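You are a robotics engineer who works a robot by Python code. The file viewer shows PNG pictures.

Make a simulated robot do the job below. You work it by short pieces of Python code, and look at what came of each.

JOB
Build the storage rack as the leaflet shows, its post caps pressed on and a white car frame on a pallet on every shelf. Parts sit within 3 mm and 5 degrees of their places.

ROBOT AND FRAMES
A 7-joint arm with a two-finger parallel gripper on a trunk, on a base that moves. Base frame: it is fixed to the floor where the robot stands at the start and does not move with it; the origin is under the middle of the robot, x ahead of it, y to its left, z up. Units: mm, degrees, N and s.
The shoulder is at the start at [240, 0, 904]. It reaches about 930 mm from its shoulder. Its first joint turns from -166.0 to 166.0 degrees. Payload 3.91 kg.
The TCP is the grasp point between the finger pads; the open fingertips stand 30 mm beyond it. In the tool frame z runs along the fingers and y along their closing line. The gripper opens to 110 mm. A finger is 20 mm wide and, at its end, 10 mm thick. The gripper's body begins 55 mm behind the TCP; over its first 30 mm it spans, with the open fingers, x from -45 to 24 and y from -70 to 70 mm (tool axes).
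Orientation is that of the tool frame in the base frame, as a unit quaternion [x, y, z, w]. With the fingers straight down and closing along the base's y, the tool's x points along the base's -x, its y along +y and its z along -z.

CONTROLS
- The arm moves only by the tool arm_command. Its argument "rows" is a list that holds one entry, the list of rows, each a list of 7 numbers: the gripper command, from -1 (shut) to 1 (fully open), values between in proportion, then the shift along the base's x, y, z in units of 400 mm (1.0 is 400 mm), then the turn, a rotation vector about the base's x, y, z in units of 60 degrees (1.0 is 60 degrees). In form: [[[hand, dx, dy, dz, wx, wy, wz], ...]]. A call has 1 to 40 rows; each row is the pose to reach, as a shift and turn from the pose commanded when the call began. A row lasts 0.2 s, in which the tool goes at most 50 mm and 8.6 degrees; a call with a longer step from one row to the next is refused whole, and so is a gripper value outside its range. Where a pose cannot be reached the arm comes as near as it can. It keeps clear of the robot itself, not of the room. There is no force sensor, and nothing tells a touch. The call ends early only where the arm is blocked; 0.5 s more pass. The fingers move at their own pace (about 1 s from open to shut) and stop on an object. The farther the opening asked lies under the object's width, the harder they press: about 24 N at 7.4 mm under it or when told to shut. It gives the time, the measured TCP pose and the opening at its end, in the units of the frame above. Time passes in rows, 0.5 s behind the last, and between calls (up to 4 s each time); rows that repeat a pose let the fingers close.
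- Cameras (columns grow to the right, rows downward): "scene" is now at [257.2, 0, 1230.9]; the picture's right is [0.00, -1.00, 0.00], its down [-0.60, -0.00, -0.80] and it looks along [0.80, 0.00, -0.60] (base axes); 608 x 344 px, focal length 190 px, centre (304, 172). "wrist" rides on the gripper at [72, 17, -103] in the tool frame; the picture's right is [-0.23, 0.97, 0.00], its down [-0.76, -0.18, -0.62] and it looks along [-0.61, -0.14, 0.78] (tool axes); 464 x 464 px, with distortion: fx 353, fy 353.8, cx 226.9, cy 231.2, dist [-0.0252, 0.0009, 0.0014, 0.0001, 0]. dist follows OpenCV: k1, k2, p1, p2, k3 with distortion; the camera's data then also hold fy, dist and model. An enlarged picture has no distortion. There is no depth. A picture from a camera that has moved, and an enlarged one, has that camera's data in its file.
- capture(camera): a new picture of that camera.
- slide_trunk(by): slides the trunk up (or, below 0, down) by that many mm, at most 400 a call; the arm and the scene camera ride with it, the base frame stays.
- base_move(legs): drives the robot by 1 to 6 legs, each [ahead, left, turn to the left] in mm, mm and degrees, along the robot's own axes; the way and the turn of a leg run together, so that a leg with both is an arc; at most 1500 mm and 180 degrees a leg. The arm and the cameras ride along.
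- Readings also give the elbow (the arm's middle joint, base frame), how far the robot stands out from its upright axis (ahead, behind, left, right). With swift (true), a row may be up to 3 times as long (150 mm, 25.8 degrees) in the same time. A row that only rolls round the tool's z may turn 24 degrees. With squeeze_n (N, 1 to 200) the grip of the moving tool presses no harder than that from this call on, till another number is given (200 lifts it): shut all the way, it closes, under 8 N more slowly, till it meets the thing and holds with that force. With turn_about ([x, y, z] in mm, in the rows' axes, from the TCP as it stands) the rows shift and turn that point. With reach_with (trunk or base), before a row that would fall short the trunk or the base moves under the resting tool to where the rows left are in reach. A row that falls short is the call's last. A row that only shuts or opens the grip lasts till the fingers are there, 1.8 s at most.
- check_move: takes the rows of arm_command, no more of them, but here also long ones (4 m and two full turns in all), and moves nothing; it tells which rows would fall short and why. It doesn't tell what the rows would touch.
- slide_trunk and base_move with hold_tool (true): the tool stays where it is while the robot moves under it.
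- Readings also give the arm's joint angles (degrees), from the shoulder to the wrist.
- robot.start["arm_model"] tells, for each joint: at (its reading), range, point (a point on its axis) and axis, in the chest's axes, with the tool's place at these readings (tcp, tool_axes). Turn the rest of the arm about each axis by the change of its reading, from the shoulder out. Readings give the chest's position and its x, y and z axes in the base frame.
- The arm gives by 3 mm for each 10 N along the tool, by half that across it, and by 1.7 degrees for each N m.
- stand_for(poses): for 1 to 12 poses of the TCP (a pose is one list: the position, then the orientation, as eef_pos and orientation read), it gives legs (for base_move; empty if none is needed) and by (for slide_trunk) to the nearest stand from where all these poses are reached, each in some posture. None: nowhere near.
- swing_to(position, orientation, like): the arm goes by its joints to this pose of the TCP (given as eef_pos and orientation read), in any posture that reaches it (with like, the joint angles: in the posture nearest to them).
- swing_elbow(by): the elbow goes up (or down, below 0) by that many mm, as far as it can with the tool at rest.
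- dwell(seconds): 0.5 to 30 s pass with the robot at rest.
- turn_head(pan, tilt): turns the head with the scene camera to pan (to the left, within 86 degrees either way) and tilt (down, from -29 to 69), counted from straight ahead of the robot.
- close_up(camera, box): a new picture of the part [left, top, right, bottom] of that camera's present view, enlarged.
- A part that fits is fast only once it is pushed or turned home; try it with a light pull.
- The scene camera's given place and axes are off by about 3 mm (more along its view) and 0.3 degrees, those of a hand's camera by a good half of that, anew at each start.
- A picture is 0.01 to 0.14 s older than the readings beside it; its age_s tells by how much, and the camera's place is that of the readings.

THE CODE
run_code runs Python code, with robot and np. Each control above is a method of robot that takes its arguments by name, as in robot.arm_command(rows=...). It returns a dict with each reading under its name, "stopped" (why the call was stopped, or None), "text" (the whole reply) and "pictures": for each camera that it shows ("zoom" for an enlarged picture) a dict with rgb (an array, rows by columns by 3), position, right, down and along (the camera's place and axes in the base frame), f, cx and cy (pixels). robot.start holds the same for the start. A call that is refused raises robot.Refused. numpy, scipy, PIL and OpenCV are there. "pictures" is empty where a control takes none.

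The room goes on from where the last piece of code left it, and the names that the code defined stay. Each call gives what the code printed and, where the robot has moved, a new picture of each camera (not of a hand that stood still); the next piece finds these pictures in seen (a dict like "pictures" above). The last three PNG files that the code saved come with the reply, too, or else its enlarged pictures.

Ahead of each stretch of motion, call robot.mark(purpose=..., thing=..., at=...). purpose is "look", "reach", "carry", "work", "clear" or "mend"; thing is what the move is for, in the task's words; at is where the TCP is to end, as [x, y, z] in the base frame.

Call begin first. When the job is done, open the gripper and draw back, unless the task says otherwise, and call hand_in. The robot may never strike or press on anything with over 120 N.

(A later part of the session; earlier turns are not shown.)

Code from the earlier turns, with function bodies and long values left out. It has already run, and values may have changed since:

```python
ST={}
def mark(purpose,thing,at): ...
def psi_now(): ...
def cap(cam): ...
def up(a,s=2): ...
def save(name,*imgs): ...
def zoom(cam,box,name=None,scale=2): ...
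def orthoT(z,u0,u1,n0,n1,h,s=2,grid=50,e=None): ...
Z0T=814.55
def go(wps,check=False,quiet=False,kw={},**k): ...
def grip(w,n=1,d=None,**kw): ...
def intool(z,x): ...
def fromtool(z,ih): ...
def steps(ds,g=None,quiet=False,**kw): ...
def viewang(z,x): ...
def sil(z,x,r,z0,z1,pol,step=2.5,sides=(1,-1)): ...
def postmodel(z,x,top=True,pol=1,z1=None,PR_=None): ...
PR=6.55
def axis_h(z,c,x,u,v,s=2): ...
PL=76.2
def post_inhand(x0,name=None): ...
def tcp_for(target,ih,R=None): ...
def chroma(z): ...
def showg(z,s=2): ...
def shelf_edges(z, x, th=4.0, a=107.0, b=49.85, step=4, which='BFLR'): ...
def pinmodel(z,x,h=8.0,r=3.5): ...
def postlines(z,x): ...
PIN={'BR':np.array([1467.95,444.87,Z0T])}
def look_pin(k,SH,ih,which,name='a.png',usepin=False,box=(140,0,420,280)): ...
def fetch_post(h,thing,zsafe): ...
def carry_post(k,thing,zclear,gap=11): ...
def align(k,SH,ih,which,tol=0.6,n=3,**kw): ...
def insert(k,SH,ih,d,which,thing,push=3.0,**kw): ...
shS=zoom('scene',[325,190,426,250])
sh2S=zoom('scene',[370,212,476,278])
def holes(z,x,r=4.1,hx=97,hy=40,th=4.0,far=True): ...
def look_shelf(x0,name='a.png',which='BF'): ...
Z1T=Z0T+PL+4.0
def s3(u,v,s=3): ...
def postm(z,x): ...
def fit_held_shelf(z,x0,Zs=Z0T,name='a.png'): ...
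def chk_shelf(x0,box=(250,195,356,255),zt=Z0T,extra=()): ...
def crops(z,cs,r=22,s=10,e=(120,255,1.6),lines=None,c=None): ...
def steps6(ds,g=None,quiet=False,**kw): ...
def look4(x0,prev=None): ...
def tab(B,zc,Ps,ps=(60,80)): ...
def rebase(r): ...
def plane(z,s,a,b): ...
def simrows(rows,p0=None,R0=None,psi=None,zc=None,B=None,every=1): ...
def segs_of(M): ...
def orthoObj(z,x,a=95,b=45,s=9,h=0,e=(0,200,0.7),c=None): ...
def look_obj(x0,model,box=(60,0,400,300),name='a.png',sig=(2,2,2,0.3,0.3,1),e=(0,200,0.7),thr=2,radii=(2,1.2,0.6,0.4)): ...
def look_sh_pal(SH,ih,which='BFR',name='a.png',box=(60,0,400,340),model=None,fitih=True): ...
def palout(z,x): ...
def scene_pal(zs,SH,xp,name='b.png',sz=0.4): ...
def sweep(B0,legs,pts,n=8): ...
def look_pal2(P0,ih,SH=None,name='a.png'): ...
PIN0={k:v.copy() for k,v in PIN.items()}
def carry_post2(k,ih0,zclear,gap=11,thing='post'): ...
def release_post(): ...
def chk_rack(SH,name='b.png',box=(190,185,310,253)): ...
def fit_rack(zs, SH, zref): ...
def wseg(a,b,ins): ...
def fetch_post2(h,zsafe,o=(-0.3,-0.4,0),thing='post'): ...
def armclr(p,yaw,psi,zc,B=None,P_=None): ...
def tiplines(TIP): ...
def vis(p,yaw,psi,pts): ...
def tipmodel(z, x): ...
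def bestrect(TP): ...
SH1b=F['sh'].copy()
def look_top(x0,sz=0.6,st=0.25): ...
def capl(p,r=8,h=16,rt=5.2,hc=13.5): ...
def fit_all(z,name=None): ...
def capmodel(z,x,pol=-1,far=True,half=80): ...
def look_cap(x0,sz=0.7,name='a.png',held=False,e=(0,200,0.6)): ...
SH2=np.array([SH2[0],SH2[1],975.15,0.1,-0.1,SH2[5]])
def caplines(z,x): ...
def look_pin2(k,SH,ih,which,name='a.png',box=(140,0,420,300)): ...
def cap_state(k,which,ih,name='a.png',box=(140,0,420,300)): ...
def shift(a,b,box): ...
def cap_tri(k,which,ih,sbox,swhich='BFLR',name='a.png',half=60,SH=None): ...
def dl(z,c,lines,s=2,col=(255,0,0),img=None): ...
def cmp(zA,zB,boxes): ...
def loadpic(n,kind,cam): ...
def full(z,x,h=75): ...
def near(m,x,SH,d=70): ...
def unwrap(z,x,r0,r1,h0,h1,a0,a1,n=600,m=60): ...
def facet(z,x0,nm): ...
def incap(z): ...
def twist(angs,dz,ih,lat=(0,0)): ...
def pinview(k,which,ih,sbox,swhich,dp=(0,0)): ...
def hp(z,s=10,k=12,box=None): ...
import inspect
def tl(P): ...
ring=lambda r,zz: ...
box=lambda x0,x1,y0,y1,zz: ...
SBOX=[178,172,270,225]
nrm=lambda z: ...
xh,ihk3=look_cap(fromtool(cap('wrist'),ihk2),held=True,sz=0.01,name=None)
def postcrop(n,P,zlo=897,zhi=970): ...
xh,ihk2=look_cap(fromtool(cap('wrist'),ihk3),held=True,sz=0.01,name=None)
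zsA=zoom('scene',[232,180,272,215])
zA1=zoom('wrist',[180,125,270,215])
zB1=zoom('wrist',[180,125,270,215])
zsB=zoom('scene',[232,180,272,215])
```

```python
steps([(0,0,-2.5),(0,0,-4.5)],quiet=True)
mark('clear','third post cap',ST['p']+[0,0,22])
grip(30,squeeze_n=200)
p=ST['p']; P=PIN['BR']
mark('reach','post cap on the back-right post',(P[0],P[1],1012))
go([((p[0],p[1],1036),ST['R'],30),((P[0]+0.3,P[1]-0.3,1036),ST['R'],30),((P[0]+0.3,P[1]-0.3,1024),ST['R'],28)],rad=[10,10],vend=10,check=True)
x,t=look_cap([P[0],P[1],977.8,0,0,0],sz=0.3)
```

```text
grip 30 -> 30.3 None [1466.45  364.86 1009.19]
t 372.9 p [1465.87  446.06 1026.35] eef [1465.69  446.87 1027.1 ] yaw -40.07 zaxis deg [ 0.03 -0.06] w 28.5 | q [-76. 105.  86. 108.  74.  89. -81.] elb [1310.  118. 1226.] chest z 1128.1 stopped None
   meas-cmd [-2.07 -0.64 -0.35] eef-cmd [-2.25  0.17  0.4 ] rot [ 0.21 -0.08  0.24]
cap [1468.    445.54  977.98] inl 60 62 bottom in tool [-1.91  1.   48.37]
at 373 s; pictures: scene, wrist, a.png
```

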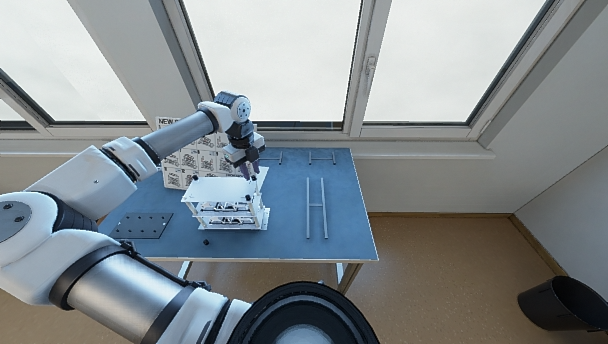

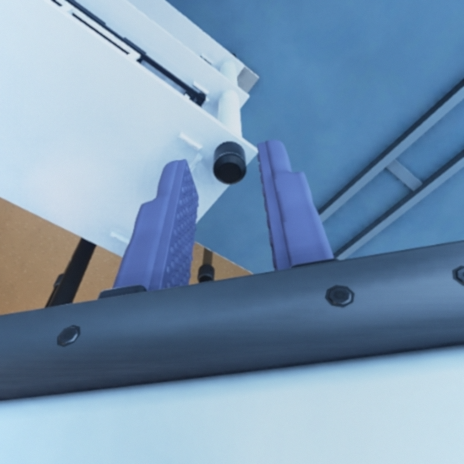

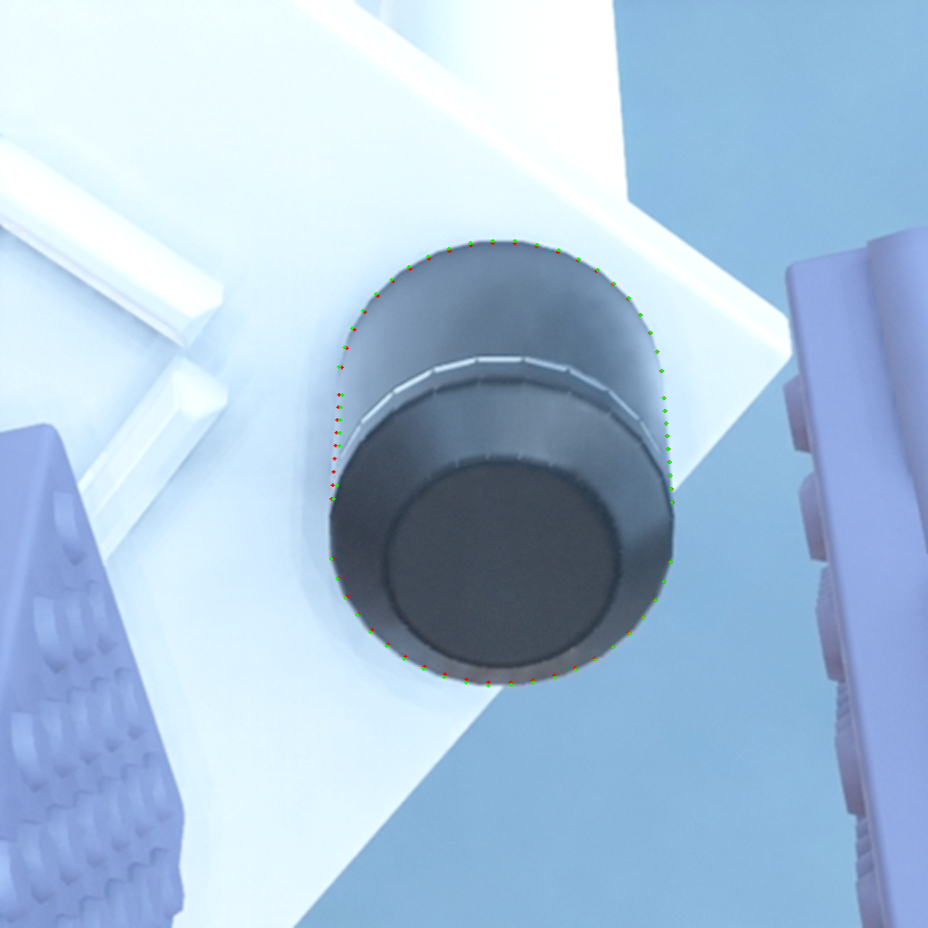

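```python
d=x[:3]+[0,0,34.8]-ST['p']; print(d)
steps([(d[0]*0.8,d[1]*0.8,-7),(d[0]*0.8,d[1]*0.8,d[2]+0.6)],g=24)
x,t=look_cap(x,sz=0.3)
```

```text
[  2.13  -0.52 -13.57]
t 373.7 p [1468.27  444.93 1013.59] eef [1468.53  444.99 1013.3 ] yaw -40.21 zaxis deg [-0.03 -0.05] w 24.1 | q [-76. 105.  87. 109.  75.  88. -82.] elb [1311.  119. 1223.] chest z 1128.1 stopped None
   meas-cmd [-1.37 -1.36 -0.14] eef-cmd [-1.12 -1.29 -0.43] rot [ 0.22 -0.02  0.09]
cap [1467.27  445.96  978.19] inl 60 62 bottom in tool [ 1.44  0.17 35.4 ]
at 374 s; pictures: scene, wrist, a.png
```

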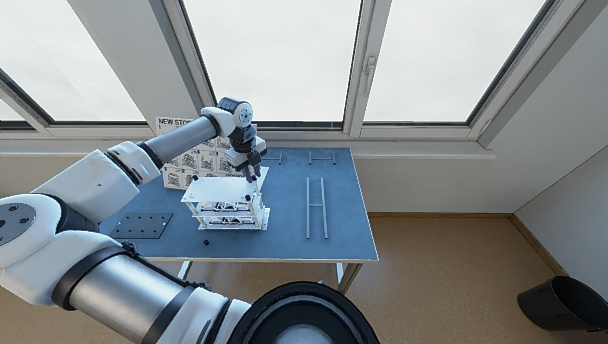

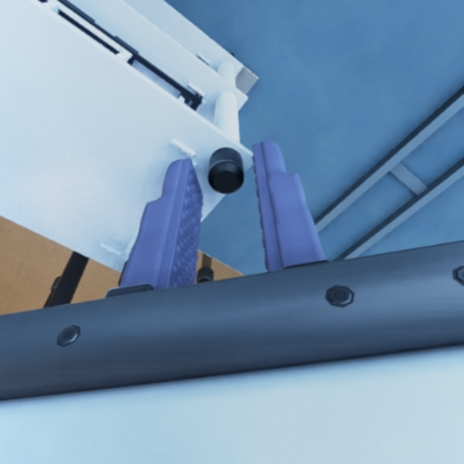

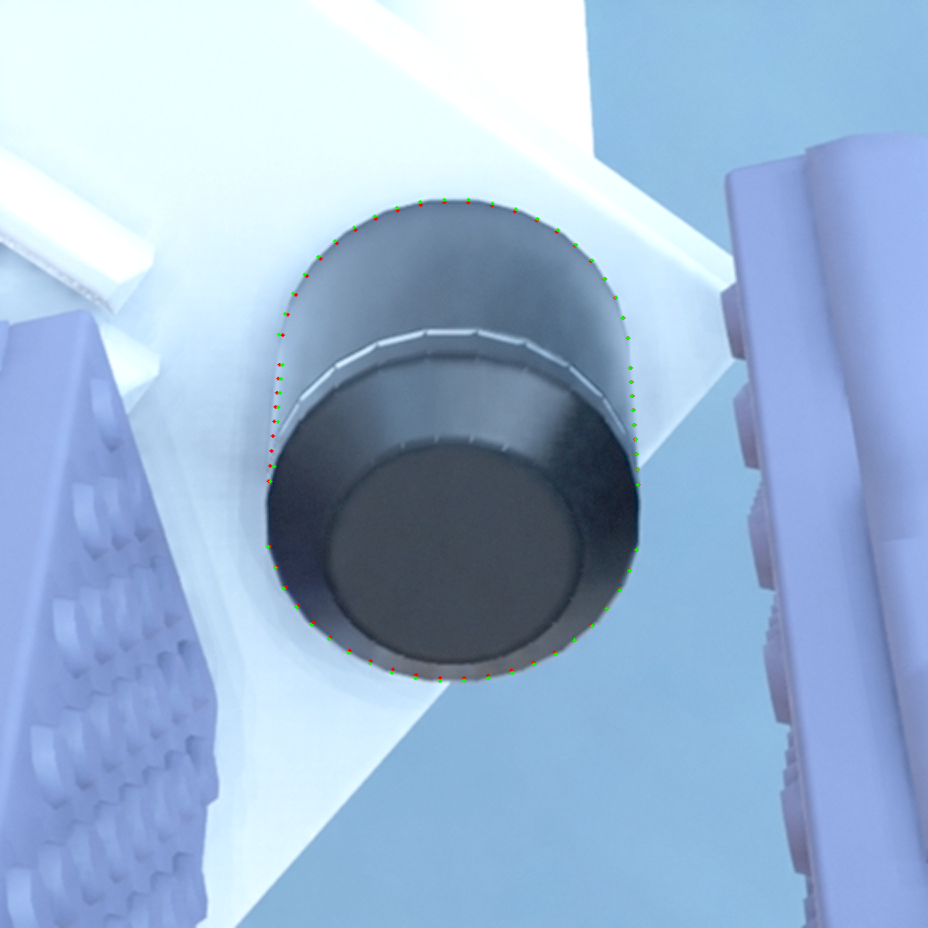

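```python
mark('work','post cap on the back-right post',ST['p']+[0,0,5])
grip(0,squeeze_n=2.5)
if ST['w']>16: grip(0,squeeze_n=2.5)
SB2=[238,168,278,215]
zA1=zoom('wrist',[180,125,270,215]); zA=zoom('wrist',[150,40,290,200]); zsA=zoom('scene',SB2)
steps([(0,0,1.2),(0,0,2.5),(0,0,3.8),(0,0,5)])
zB1=zoom('wrist',[180,125,270,215]); zB=zoom('wrist',[150,40,290,200]); zsB=zoom('scene',SB2)
cmp(zA1,zB1,{'edge':(300,0,600,200),'cap':(340,420,600,700)})
save('b.png',np.vstack([up(zsA['rgb'],2),up(zsB['rgb'],2)])); save('c.png',up(zA['rgb'],2),up(zB['rgb'],2))
```

```text
grip 0 -> 14.7 None [1468.13  444.83 1013.59]
t 376.2 p [1467.23  444.57 1017.03] eef [1468.24  443.39 1017.3 ] yaw -40.05 zaxis deg [-0.05 -0.11] w 14.9 | q [-76. 105.  87. 108.  75.  88. -81.] elb [1311.  120. 1224.] chest z 1128.1 stopped None
   meas-cmd [-2.41 -1.72 -1.7 ] eef-cmd [-1.41 -2.9  -1.43] rot [ 0.17 -0.    0.26]
edge (array([0.56, 0.2 ], dtype=float32), 0.989)
cap (array([ 0.08, -0.06], dtype=float32), 0.998)
at 376 s; pictures: scene, wrist, a.png, b.png, c.png
```

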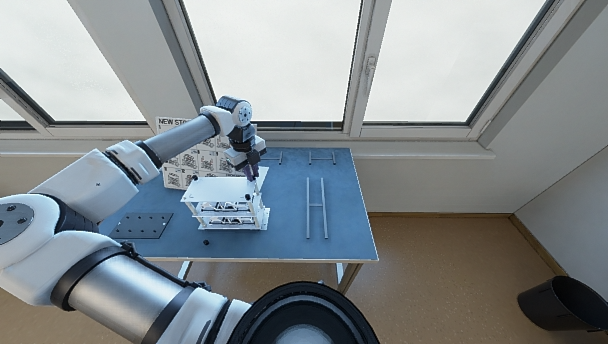

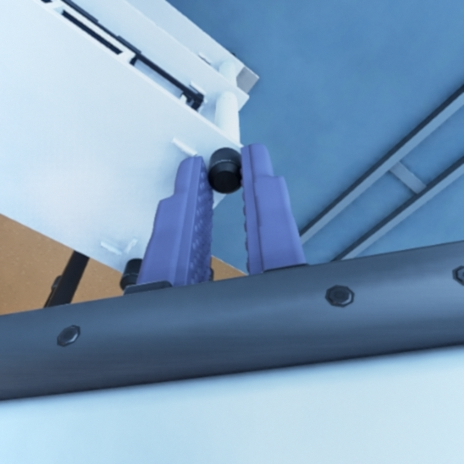

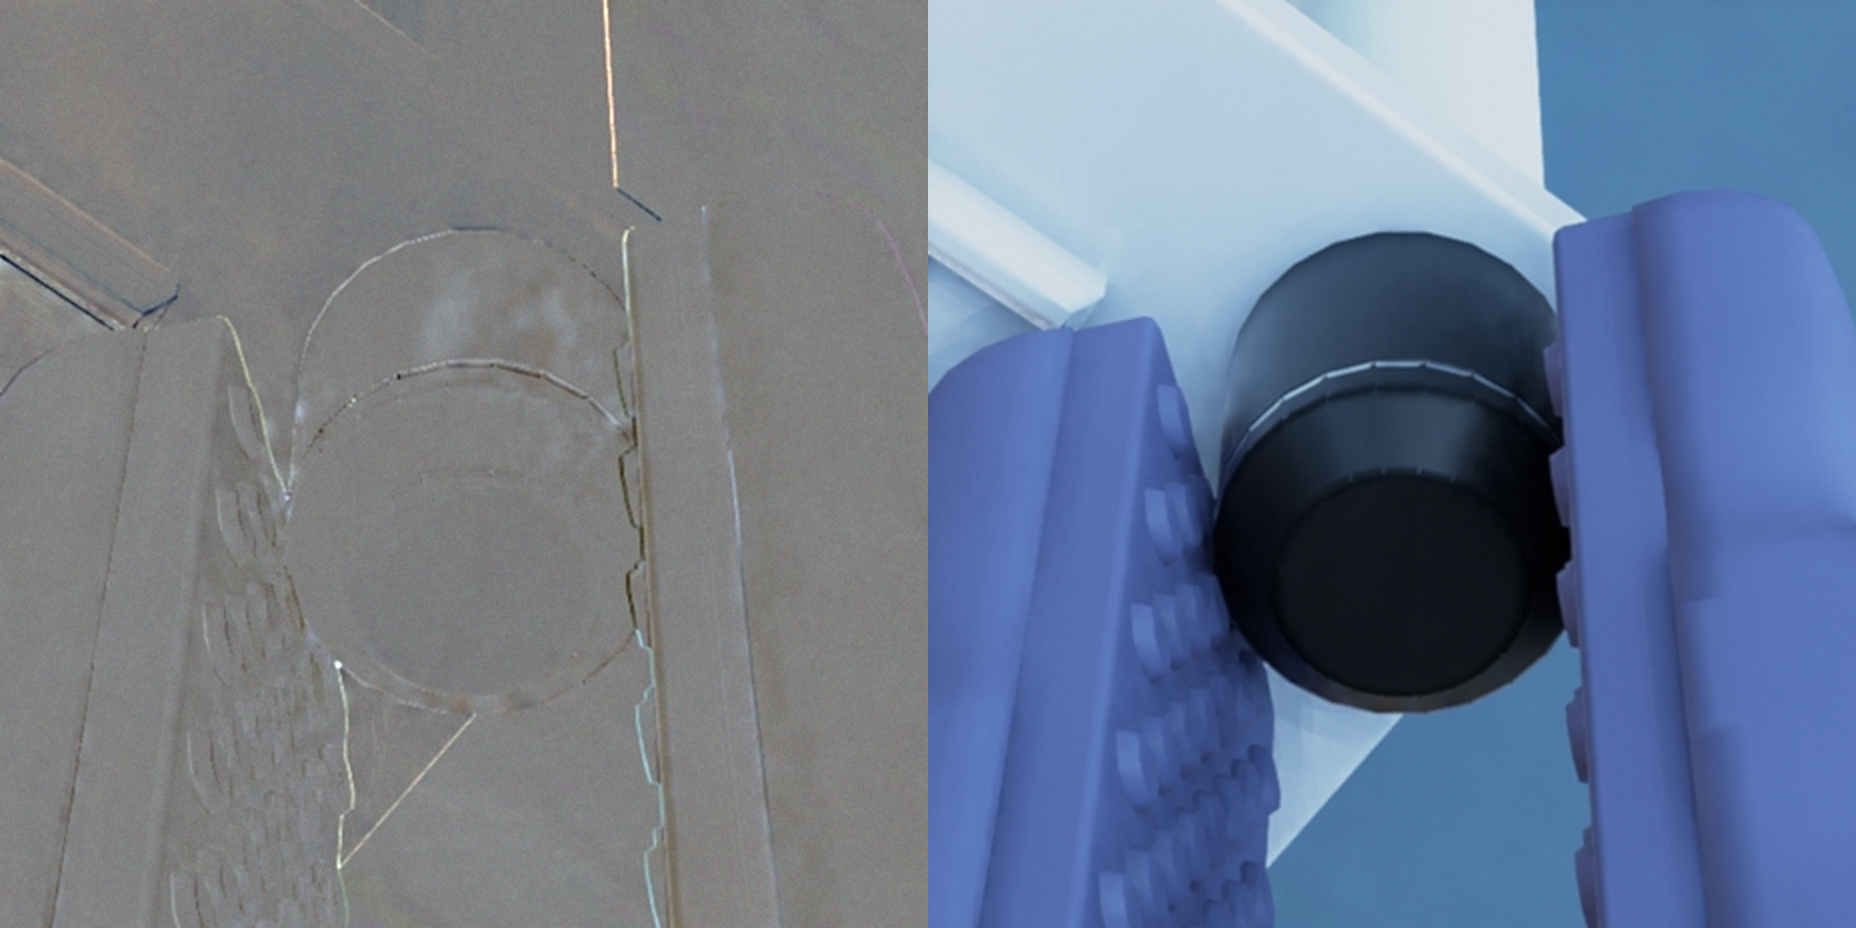

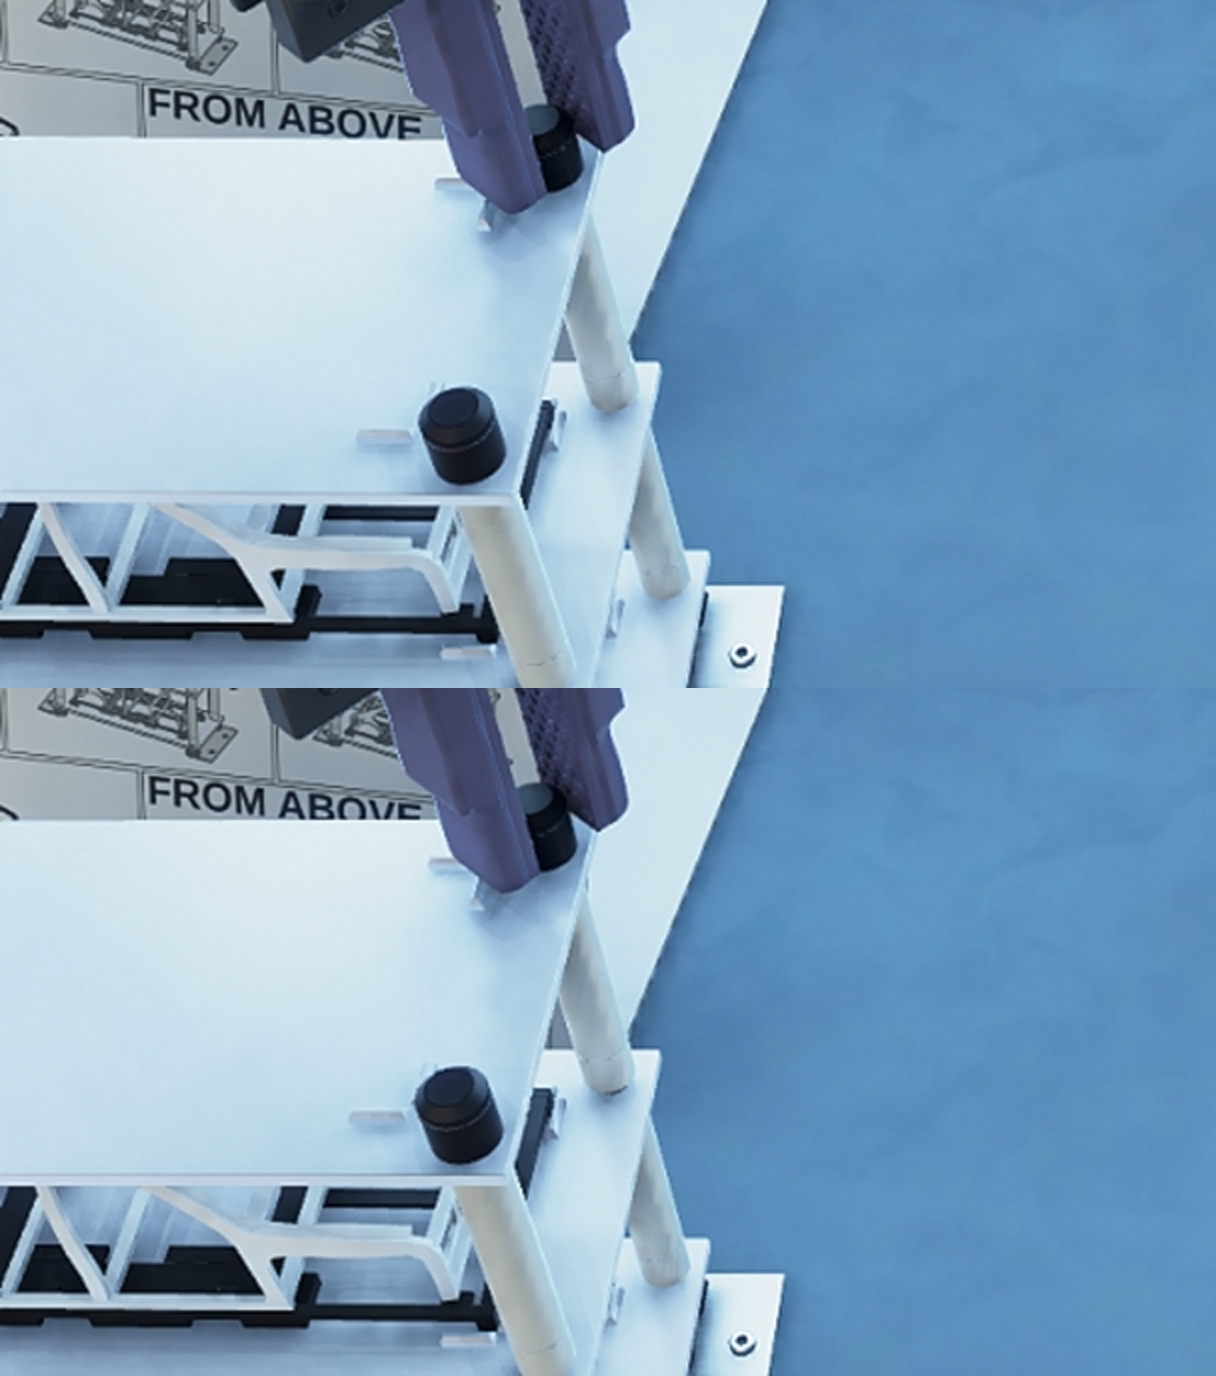

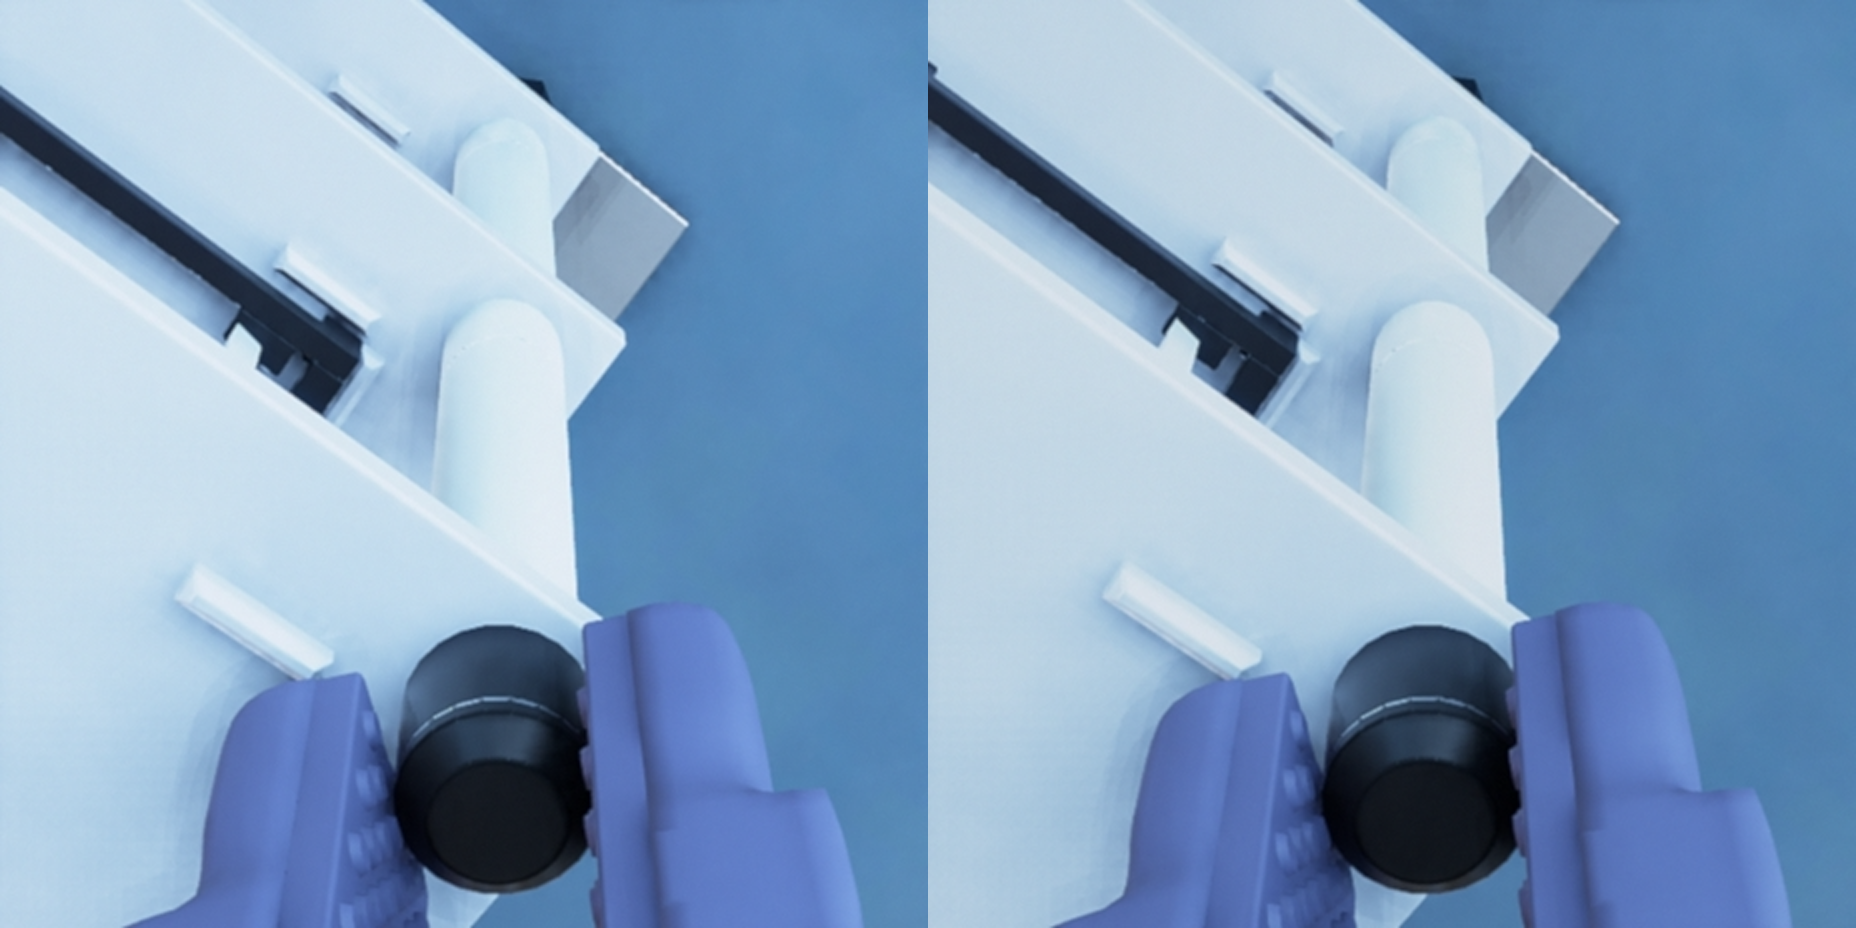

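```python
steps([(0,0,-2.5),(0,0,-5.3)],quiet=True)
mark('clear','post cap on the back-right post',ST['p']+[0,0,22])
grip(30,squeeze_n=200)
print(ST['r']['trunk travel left (down, up)'])
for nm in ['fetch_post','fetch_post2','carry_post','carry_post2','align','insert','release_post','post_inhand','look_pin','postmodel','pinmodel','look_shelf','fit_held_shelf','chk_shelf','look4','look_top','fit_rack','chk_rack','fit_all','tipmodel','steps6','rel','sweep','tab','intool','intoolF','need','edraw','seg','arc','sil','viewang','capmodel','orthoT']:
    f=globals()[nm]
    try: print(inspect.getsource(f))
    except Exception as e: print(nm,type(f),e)
```

```text
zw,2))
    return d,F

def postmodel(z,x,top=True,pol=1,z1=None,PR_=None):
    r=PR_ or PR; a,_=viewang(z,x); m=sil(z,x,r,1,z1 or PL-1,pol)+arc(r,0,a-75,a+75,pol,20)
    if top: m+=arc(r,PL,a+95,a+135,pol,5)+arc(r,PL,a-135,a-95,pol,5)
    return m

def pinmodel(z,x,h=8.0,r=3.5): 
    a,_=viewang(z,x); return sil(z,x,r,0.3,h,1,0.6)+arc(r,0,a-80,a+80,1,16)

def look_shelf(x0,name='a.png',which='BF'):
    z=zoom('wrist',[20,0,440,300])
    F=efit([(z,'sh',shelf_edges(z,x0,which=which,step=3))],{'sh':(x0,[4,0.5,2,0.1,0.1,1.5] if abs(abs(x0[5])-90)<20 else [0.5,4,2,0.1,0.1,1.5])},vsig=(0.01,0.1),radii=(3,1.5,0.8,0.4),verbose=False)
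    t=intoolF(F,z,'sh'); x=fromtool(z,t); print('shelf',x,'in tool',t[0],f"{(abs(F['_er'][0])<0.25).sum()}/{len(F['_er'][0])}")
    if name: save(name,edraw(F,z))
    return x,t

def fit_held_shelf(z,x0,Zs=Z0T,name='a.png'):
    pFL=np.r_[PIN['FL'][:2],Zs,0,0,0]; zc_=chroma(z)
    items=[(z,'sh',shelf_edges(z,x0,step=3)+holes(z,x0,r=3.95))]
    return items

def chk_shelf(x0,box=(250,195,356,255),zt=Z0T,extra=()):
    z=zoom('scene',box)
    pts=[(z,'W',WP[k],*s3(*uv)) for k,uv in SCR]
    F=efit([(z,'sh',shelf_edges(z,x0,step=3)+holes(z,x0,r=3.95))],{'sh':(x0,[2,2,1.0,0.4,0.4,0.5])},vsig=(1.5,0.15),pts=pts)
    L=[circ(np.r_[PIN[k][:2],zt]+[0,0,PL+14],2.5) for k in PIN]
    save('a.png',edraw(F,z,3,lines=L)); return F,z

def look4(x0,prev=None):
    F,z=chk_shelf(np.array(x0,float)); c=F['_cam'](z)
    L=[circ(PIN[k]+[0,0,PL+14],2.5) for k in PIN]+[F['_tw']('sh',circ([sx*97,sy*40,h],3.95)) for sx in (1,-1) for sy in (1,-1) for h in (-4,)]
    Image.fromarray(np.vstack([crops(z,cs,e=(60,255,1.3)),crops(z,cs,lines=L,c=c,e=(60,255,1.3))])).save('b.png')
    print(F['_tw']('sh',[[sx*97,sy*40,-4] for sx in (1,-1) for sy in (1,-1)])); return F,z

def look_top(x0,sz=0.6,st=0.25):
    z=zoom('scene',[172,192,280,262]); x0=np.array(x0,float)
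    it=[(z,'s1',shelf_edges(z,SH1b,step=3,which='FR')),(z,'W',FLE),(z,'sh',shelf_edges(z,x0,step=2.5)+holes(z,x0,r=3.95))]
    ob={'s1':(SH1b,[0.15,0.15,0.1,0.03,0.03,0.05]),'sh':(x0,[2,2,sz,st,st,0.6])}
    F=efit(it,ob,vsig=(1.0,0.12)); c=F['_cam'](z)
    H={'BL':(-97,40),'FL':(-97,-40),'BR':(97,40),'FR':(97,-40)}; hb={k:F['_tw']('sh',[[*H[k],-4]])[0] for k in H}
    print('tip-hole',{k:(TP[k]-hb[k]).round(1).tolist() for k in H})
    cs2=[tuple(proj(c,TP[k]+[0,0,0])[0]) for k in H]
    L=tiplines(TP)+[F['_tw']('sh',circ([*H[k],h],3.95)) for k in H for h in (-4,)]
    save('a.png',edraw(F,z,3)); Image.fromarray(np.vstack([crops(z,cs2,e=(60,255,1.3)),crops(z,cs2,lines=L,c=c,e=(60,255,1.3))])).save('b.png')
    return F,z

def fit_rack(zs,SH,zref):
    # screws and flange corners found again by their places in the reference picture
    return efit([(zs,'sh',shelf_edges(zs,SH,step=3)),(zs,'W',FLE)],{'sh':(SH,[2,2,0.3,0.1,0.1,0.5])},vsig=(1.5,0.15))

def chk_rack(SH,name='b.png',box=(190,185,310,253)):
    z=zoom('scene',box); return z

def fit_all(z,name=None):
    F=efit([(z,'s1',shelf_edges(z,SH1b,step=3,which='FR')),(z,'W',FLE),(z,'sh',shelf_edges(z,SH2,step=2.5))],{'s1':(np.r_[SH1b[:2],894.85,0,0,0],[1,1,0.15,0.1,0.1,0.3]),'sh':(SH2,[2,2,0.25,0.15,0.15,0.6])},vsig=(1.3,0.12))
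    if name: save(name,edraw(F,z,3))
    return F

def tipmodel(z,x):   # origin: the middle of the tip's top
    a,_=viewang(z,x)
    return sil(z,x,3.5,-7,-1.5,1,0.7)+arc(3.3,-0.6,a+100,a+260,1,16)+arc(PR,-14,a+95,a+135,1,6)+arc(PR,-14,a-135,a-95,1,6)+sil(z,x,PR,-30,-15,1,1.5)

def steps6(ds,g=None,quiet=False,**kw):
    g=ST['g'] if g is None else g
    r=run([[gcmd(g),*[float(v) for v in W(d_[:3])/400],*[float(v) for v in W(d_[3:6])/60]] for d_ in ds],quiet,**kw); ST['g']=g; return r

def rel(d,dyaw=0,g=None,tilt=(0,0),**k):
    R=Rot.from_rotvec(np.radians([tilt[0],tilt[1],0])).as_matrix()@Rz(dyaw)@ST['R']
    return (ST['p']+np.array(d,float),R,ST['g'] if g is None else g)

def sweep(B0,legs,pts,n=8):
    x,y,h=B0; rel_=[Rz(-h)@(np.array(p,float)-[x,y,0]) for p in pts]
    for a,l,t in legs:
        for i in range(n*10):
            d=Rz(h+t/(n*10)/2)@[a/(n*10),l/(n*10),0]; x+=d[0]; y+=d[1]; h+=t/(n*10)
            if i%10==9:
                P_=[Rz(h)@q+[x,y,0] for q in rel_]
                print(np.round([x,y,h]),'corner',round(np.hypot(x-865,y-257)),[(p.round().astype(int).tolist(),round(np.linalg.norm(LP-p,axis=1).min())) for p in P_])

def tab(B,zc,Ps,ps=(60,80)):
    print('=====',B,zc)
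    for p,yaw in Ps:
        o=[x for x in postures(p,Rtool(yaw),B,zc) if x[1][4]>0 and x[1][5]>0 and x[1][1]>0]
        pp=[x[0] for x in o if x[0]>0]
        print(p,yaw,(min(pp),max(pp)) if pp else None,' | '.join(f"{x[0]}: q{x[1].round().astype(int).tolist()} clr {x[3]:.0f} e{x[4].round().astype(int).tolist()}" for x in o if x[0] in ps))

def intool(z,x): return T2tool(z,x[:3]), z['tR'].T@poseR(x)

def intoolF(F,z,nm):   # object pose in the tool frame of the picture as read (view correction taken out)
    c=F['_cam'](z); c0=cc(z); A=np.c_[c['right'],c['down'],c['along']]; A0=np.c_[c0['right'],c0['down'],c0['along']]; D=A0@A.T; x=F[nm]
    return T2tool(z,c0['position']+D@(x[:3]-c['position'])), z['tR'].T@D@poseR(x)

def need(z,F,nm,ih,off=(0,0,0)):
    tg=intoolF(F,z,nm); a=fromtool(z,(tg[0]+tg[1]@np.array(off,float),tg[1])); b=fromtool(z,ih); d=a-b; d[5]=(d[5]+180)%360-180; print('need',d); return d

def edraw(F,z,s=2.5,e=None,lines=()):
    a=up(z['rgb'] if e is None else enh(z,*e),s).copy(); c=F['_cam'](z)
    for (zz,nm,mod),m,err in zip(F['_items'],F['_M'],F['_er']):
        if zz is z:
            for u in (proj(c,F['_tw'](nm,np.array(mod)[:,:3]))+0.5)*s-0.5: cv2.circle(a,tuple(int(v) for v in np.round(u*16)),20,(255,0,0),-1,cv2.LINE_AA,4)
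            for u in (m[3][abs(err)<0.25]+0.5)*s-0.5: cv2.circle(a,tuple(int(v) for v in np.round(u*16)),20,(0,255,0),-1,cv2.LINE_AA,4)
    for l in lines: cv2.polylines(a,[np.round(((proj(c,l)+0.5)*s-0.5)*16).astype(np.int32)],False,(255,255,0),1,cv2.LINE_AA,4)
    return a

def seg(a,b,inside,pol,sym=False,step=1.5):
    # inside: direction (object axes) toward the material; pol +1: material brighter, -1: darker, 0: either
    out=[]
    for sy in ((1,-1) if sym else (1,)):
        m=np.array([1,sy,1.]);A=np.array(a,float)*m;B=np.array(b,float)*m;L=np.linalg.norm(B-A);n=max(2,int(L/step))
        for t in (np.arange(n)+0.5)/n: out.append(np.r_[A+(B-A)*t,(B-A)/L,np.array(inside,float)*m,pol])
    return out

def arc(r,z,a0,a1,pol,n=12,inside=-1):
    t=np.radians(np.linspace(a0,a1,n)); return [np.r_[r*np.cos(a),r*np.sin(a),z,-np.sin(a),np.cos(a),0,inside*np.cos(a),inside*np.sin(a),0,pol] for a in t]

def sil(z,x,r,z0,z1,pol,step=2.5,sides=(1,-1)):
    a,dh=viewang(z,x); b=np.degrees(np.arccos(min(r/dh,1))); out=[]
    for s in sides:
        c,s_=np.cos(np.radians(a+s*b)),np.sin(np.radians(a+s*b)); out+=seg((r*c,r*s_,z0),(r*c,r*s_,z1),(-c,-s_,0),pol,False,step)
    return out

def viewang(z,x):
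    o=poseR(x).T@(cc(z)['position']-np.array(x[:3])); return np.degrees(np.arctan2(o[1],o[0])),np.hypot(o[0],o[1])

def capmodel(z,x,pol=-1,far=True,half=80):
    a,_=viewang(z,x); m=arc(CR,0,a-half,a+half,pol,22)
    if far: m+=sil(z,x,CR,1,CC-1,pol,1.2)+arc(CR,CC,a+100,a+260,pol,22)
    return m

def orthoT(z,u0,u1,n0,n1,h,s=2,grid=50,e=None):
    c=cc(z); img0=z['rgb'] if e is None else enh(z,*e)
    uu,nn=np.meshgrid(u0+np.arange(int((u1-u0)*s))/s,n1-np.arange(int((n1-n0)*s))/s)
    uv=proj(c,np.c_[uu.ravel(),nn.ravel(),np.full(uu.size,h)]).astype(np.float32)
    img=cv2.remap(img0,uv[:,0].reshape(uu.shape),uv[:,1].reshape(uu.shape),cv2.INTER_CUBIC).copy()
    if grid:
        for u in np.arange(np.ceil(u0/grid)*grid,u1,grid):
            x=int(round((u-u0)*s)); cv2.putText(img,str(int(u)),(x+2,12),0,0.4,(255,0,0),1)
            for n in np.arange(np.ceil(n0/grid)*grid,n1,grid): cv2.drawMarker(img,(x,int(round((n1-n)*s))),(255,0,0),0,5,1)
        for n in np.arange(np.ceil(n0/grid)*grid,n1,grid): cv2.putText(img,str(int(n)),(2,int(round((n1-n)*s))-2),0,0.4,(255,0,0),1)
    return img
at 378 s; pictures: scene, wrist
```

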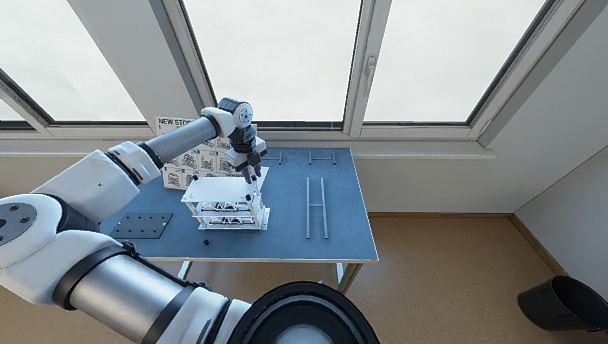

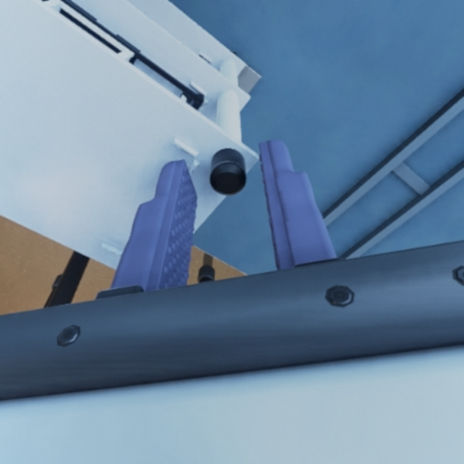

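```python
print(ST['r']['trunk travel left (down, up)'],PR,PL,Z0T,Z1T,SH1b,SH2,PIN0)
z=zoom('scene',[170,150,390,275])
save('a.png',orthoT(z,1200,1900,220,700,799.8,s=2)); save('b.png',up(z['rgb'],2))
```

```text
[-643.0, 40.0] 6.55 76.2 814.55 894.75 [1370.16  404.68  894.66    0.07   -0.14    0.16] [1369.95  405.49  975.15    0.1    -0.1     0.09] {'BR': array([1468.  ,  444.9 ,  814.55]), 'BL': array([1273.65,  444.75,  814.55]), 'FL': array([1273.82,  365.08,  814.55]), 'FR': array([1468.  ,  365.  ,  814.55])}
at 378 s; pictures: a.png, b.png
```

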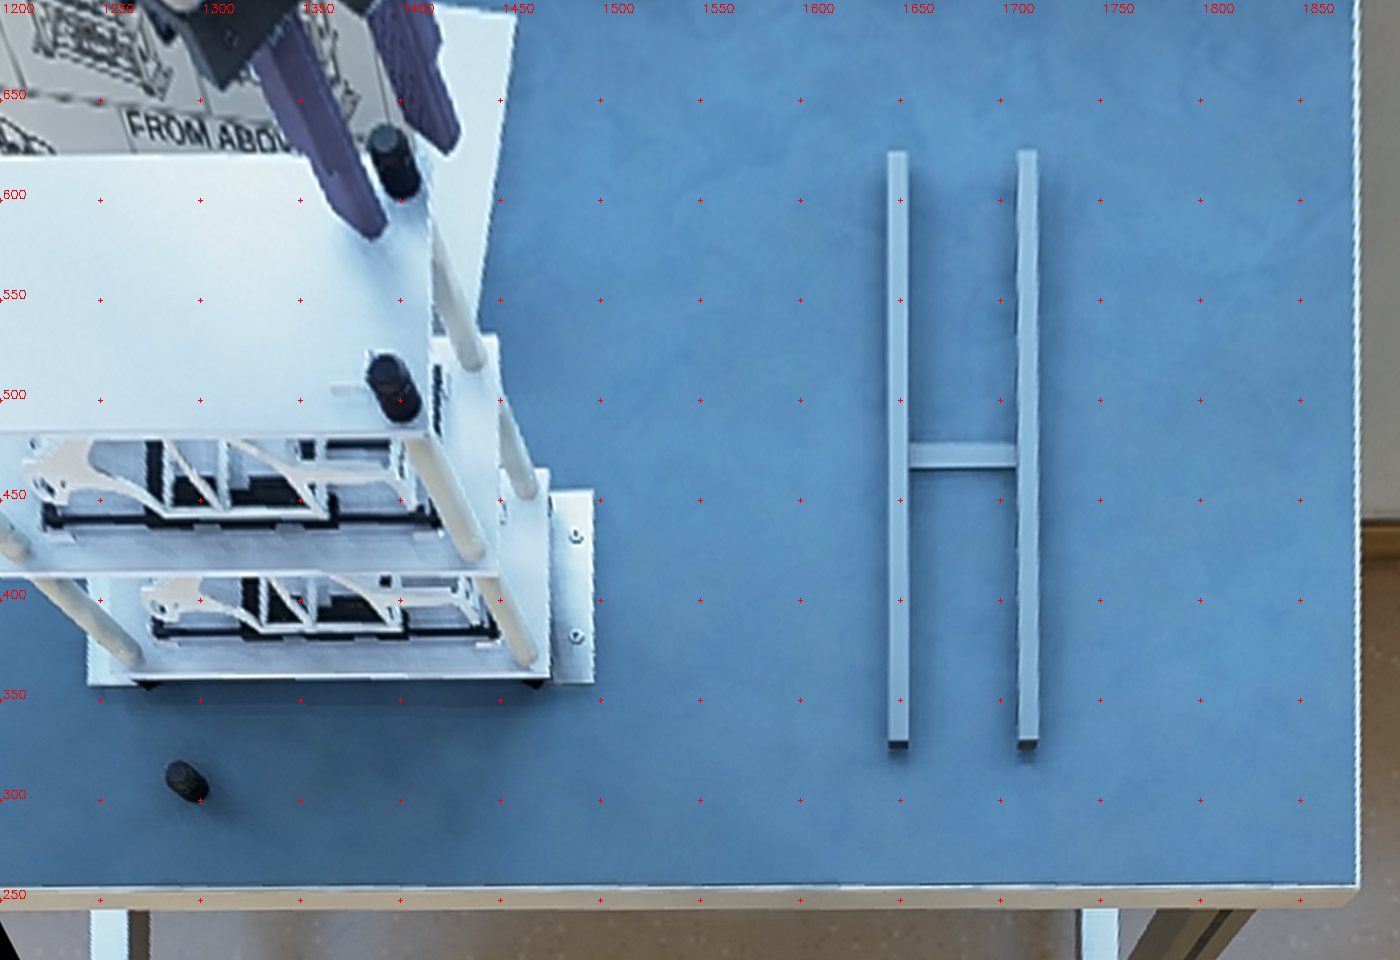

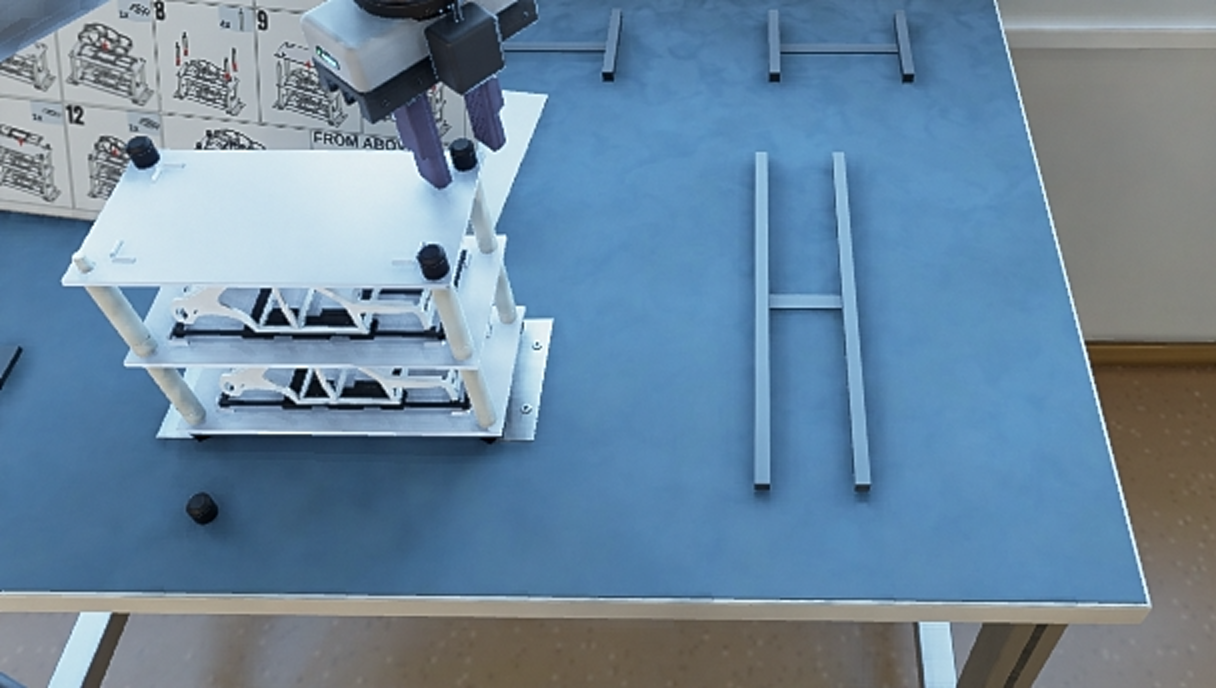

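```python
p=ST['p']; tgt=np.array([1466.3,365.5,1012.6])
mark('mend','third post cap',tgt)
go([((p[0],p[1],1036),ST['R'],30),((tgt[0],tgt[1],1036),ST['R'],30),(tgt+[0,0,1.0],ST['R'],26)],rad=[10,10],vend=8,check=True)
x,t=look_cap([tgt[0],tgt[1],978.0,0,0,0],sz=0.3)
```

```text
t 379.4 p [1467.    367.93 1012.53] eef [1467.05  367.24 1013.2 ] yaw -40.17 zaxis deg [-0.14 -0.37] w 25.7 | q [-88. 105.  83. 122.  74.  88. -84.] elb [1294.   50. 1221.] chest z 1127.8 stopped None
   meas-cmd [-1.68  0.21 -1.32] eef-cmd [-1.63 -0.48 -0.65] rot [-0.09  0.1   0.13]
cap [1466.73  366.19  978.1 ] inl 58 62 bottom in tool [-0.84 -1.28 34.44]
at 379 s; pictures: scene, wrist, a.png
```

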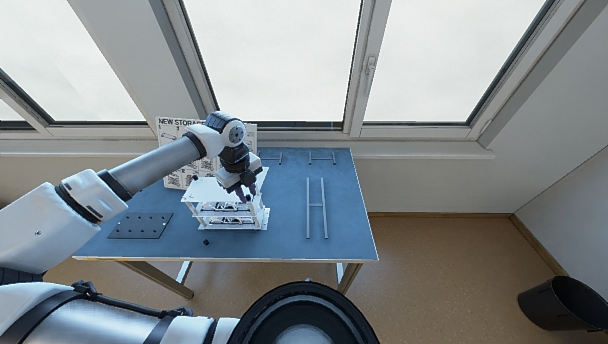

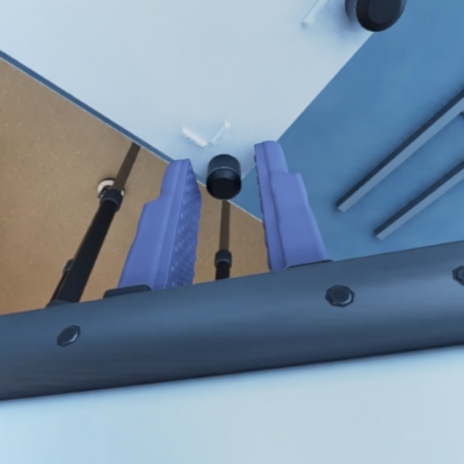

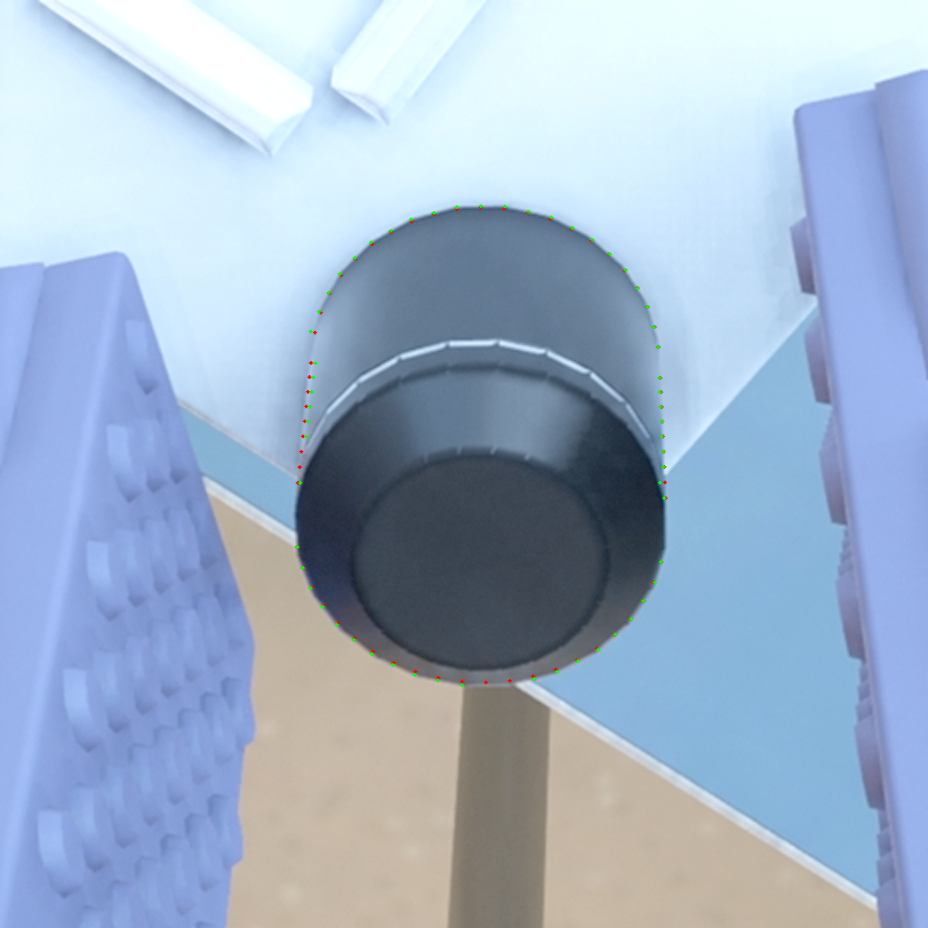

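```python
grip(0,d=np.array([-0.5,-0.8,0]))
xh,ihk=look_cap(x,held=True,sz=0.3,name=None)
steps([(0,0,2.5),(0,0,6)])
d3,F=cap_tri('FR','FR',ihk,SBOX,swhich='BFL')
```

```text
grip 0 -> 13.9 None [1466.92  364.95 1013.27]
cap [1467.9   364.13  978.29] inl 34 38 bottom in tool [-1.12  0.2  34.99]
t 381.3 p [1468.55  365.77 1018.54] eef [1467.15  365.76 1019.4 ] yaw -40.20 zaxis deg [-0.1  -0.44] w 13.9 | q [-88. 105.  82. 122.  73.  88. -84.] elb [1294.   48. 1228.] chest z 1127.8 stopped None
   meas-cmd [ 0.38 -1.15 -1.31] eef-cmd [-1.03 -1.16 -0.45] rot [-0.16  0.05  0.11]
tri need [-1.33  0.73 -6.32] ['30/31', '62/64', '169/180', '24/25']
at 381 s; pictures: scene, wrist, a.png
```

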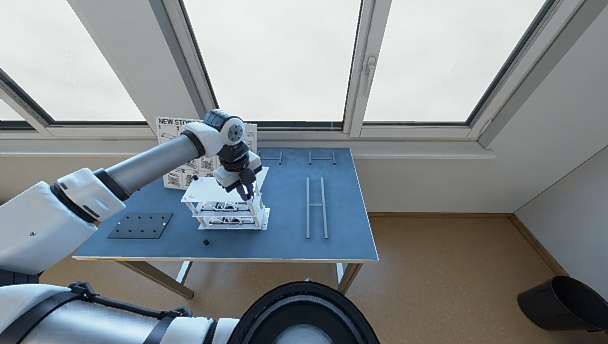

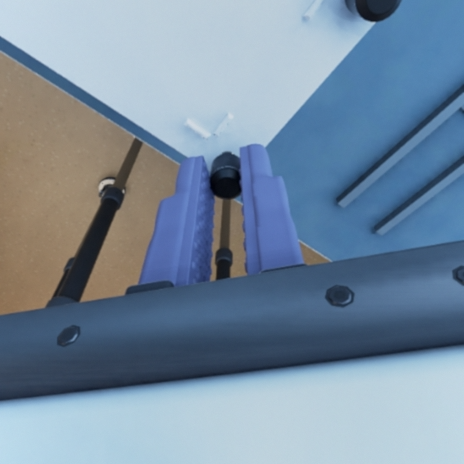

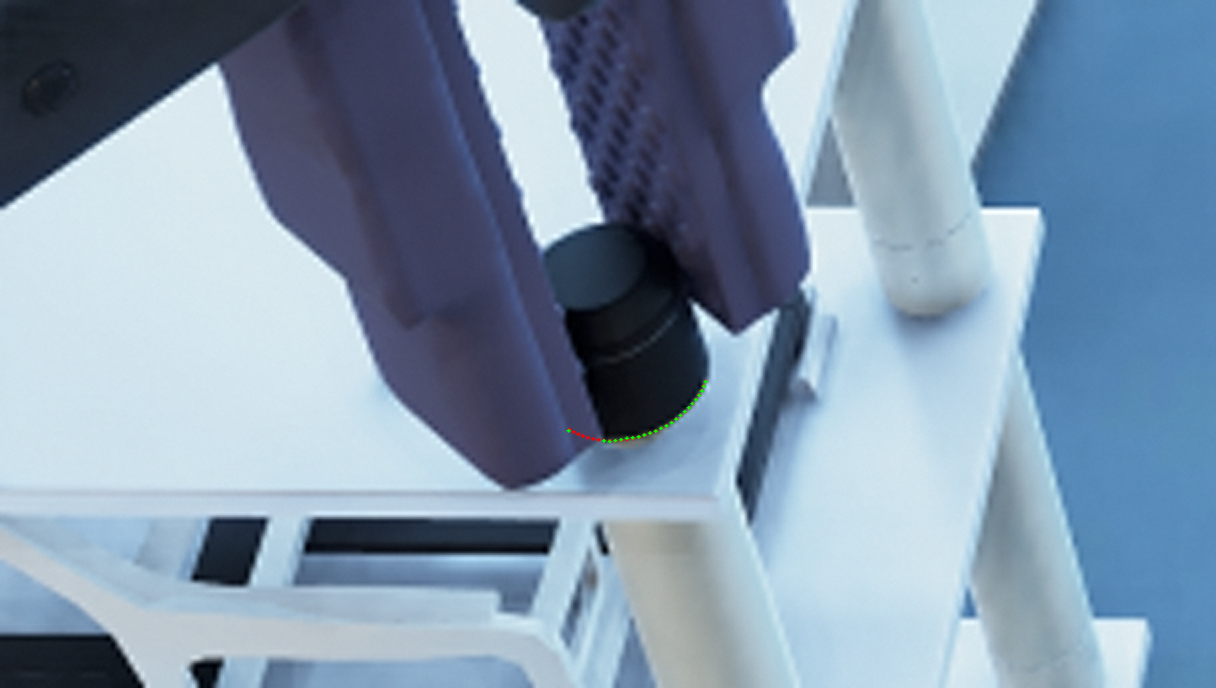

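```python
print(psi_now())
for pk,y in [((1555,530,835),320),((1560,420,835),320),((1570,380,835),0),((1590,560,835),320),((1560,350,835),0)]:
    print(pk,y,armclr(pk,y,psi_now(),1127.8))
z=loadpic(1,'scene','scene'); 
save('a.png',up(shS['rgb'],2)); save('b.png',up(sh2S['rgb'],2))
```

```text
80.08496713624298
(1555, 530, 835) 320 {'q': [-55, 91, 104, 96, 90, 76, -90], 'e': [1359.0, 238.0, 1125.0], 'ua': 147, 'el': 132, 'fa': 35}
(1560, 420, 835) 320 {'q': [-67, 92, 105, 119, 95, 76, -100], 'e': [1315.0, 171.0, 1133.0], 'ua': 187, 'el': 172, 'fa': 34}
(1570, 380, 835) 0 {'q': [-71, 93, 106, 126, 98, 75, -145], 'e': [1306.0, 152.0, 1135.0], 'ua': 203, 'el': 188, 'fa': 44}
(1590, 560, 835) 320 {'q': [-48, 91, 103, 90, 89, 77, -91], 'e': [1389.0, 271.0, 1123.0], 'ua': 125, 'el': 110, 'fa': 47}
(1560, 350, 835) 0 {'q': [-76, 93, 107, 131, 99, 75, -145], 'e': [1295.0, 124.0, 1136.0], 'ua': 226, 'el': 211, 'fa': 49}
Traceback (most recent call last):
  File "code282", line 4, in <module>
    z=loadpic(1,'scene','scene');
  File "code205", line 2, in loadpic
    j=json.load(open(f'pics/{n}_{kind}.json')); z={k:(np.array(v) if isinstance(v,list) else v) for k,v in j.items()}
                ~~~~^^^^^^^^^^^^^^^^^^^^^^^^^
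FileNotFoundError: [Errno 2] No such file or directory: 'pics/1_scene.json'
at 381 s; pictures: none, as the robot has not moved
```

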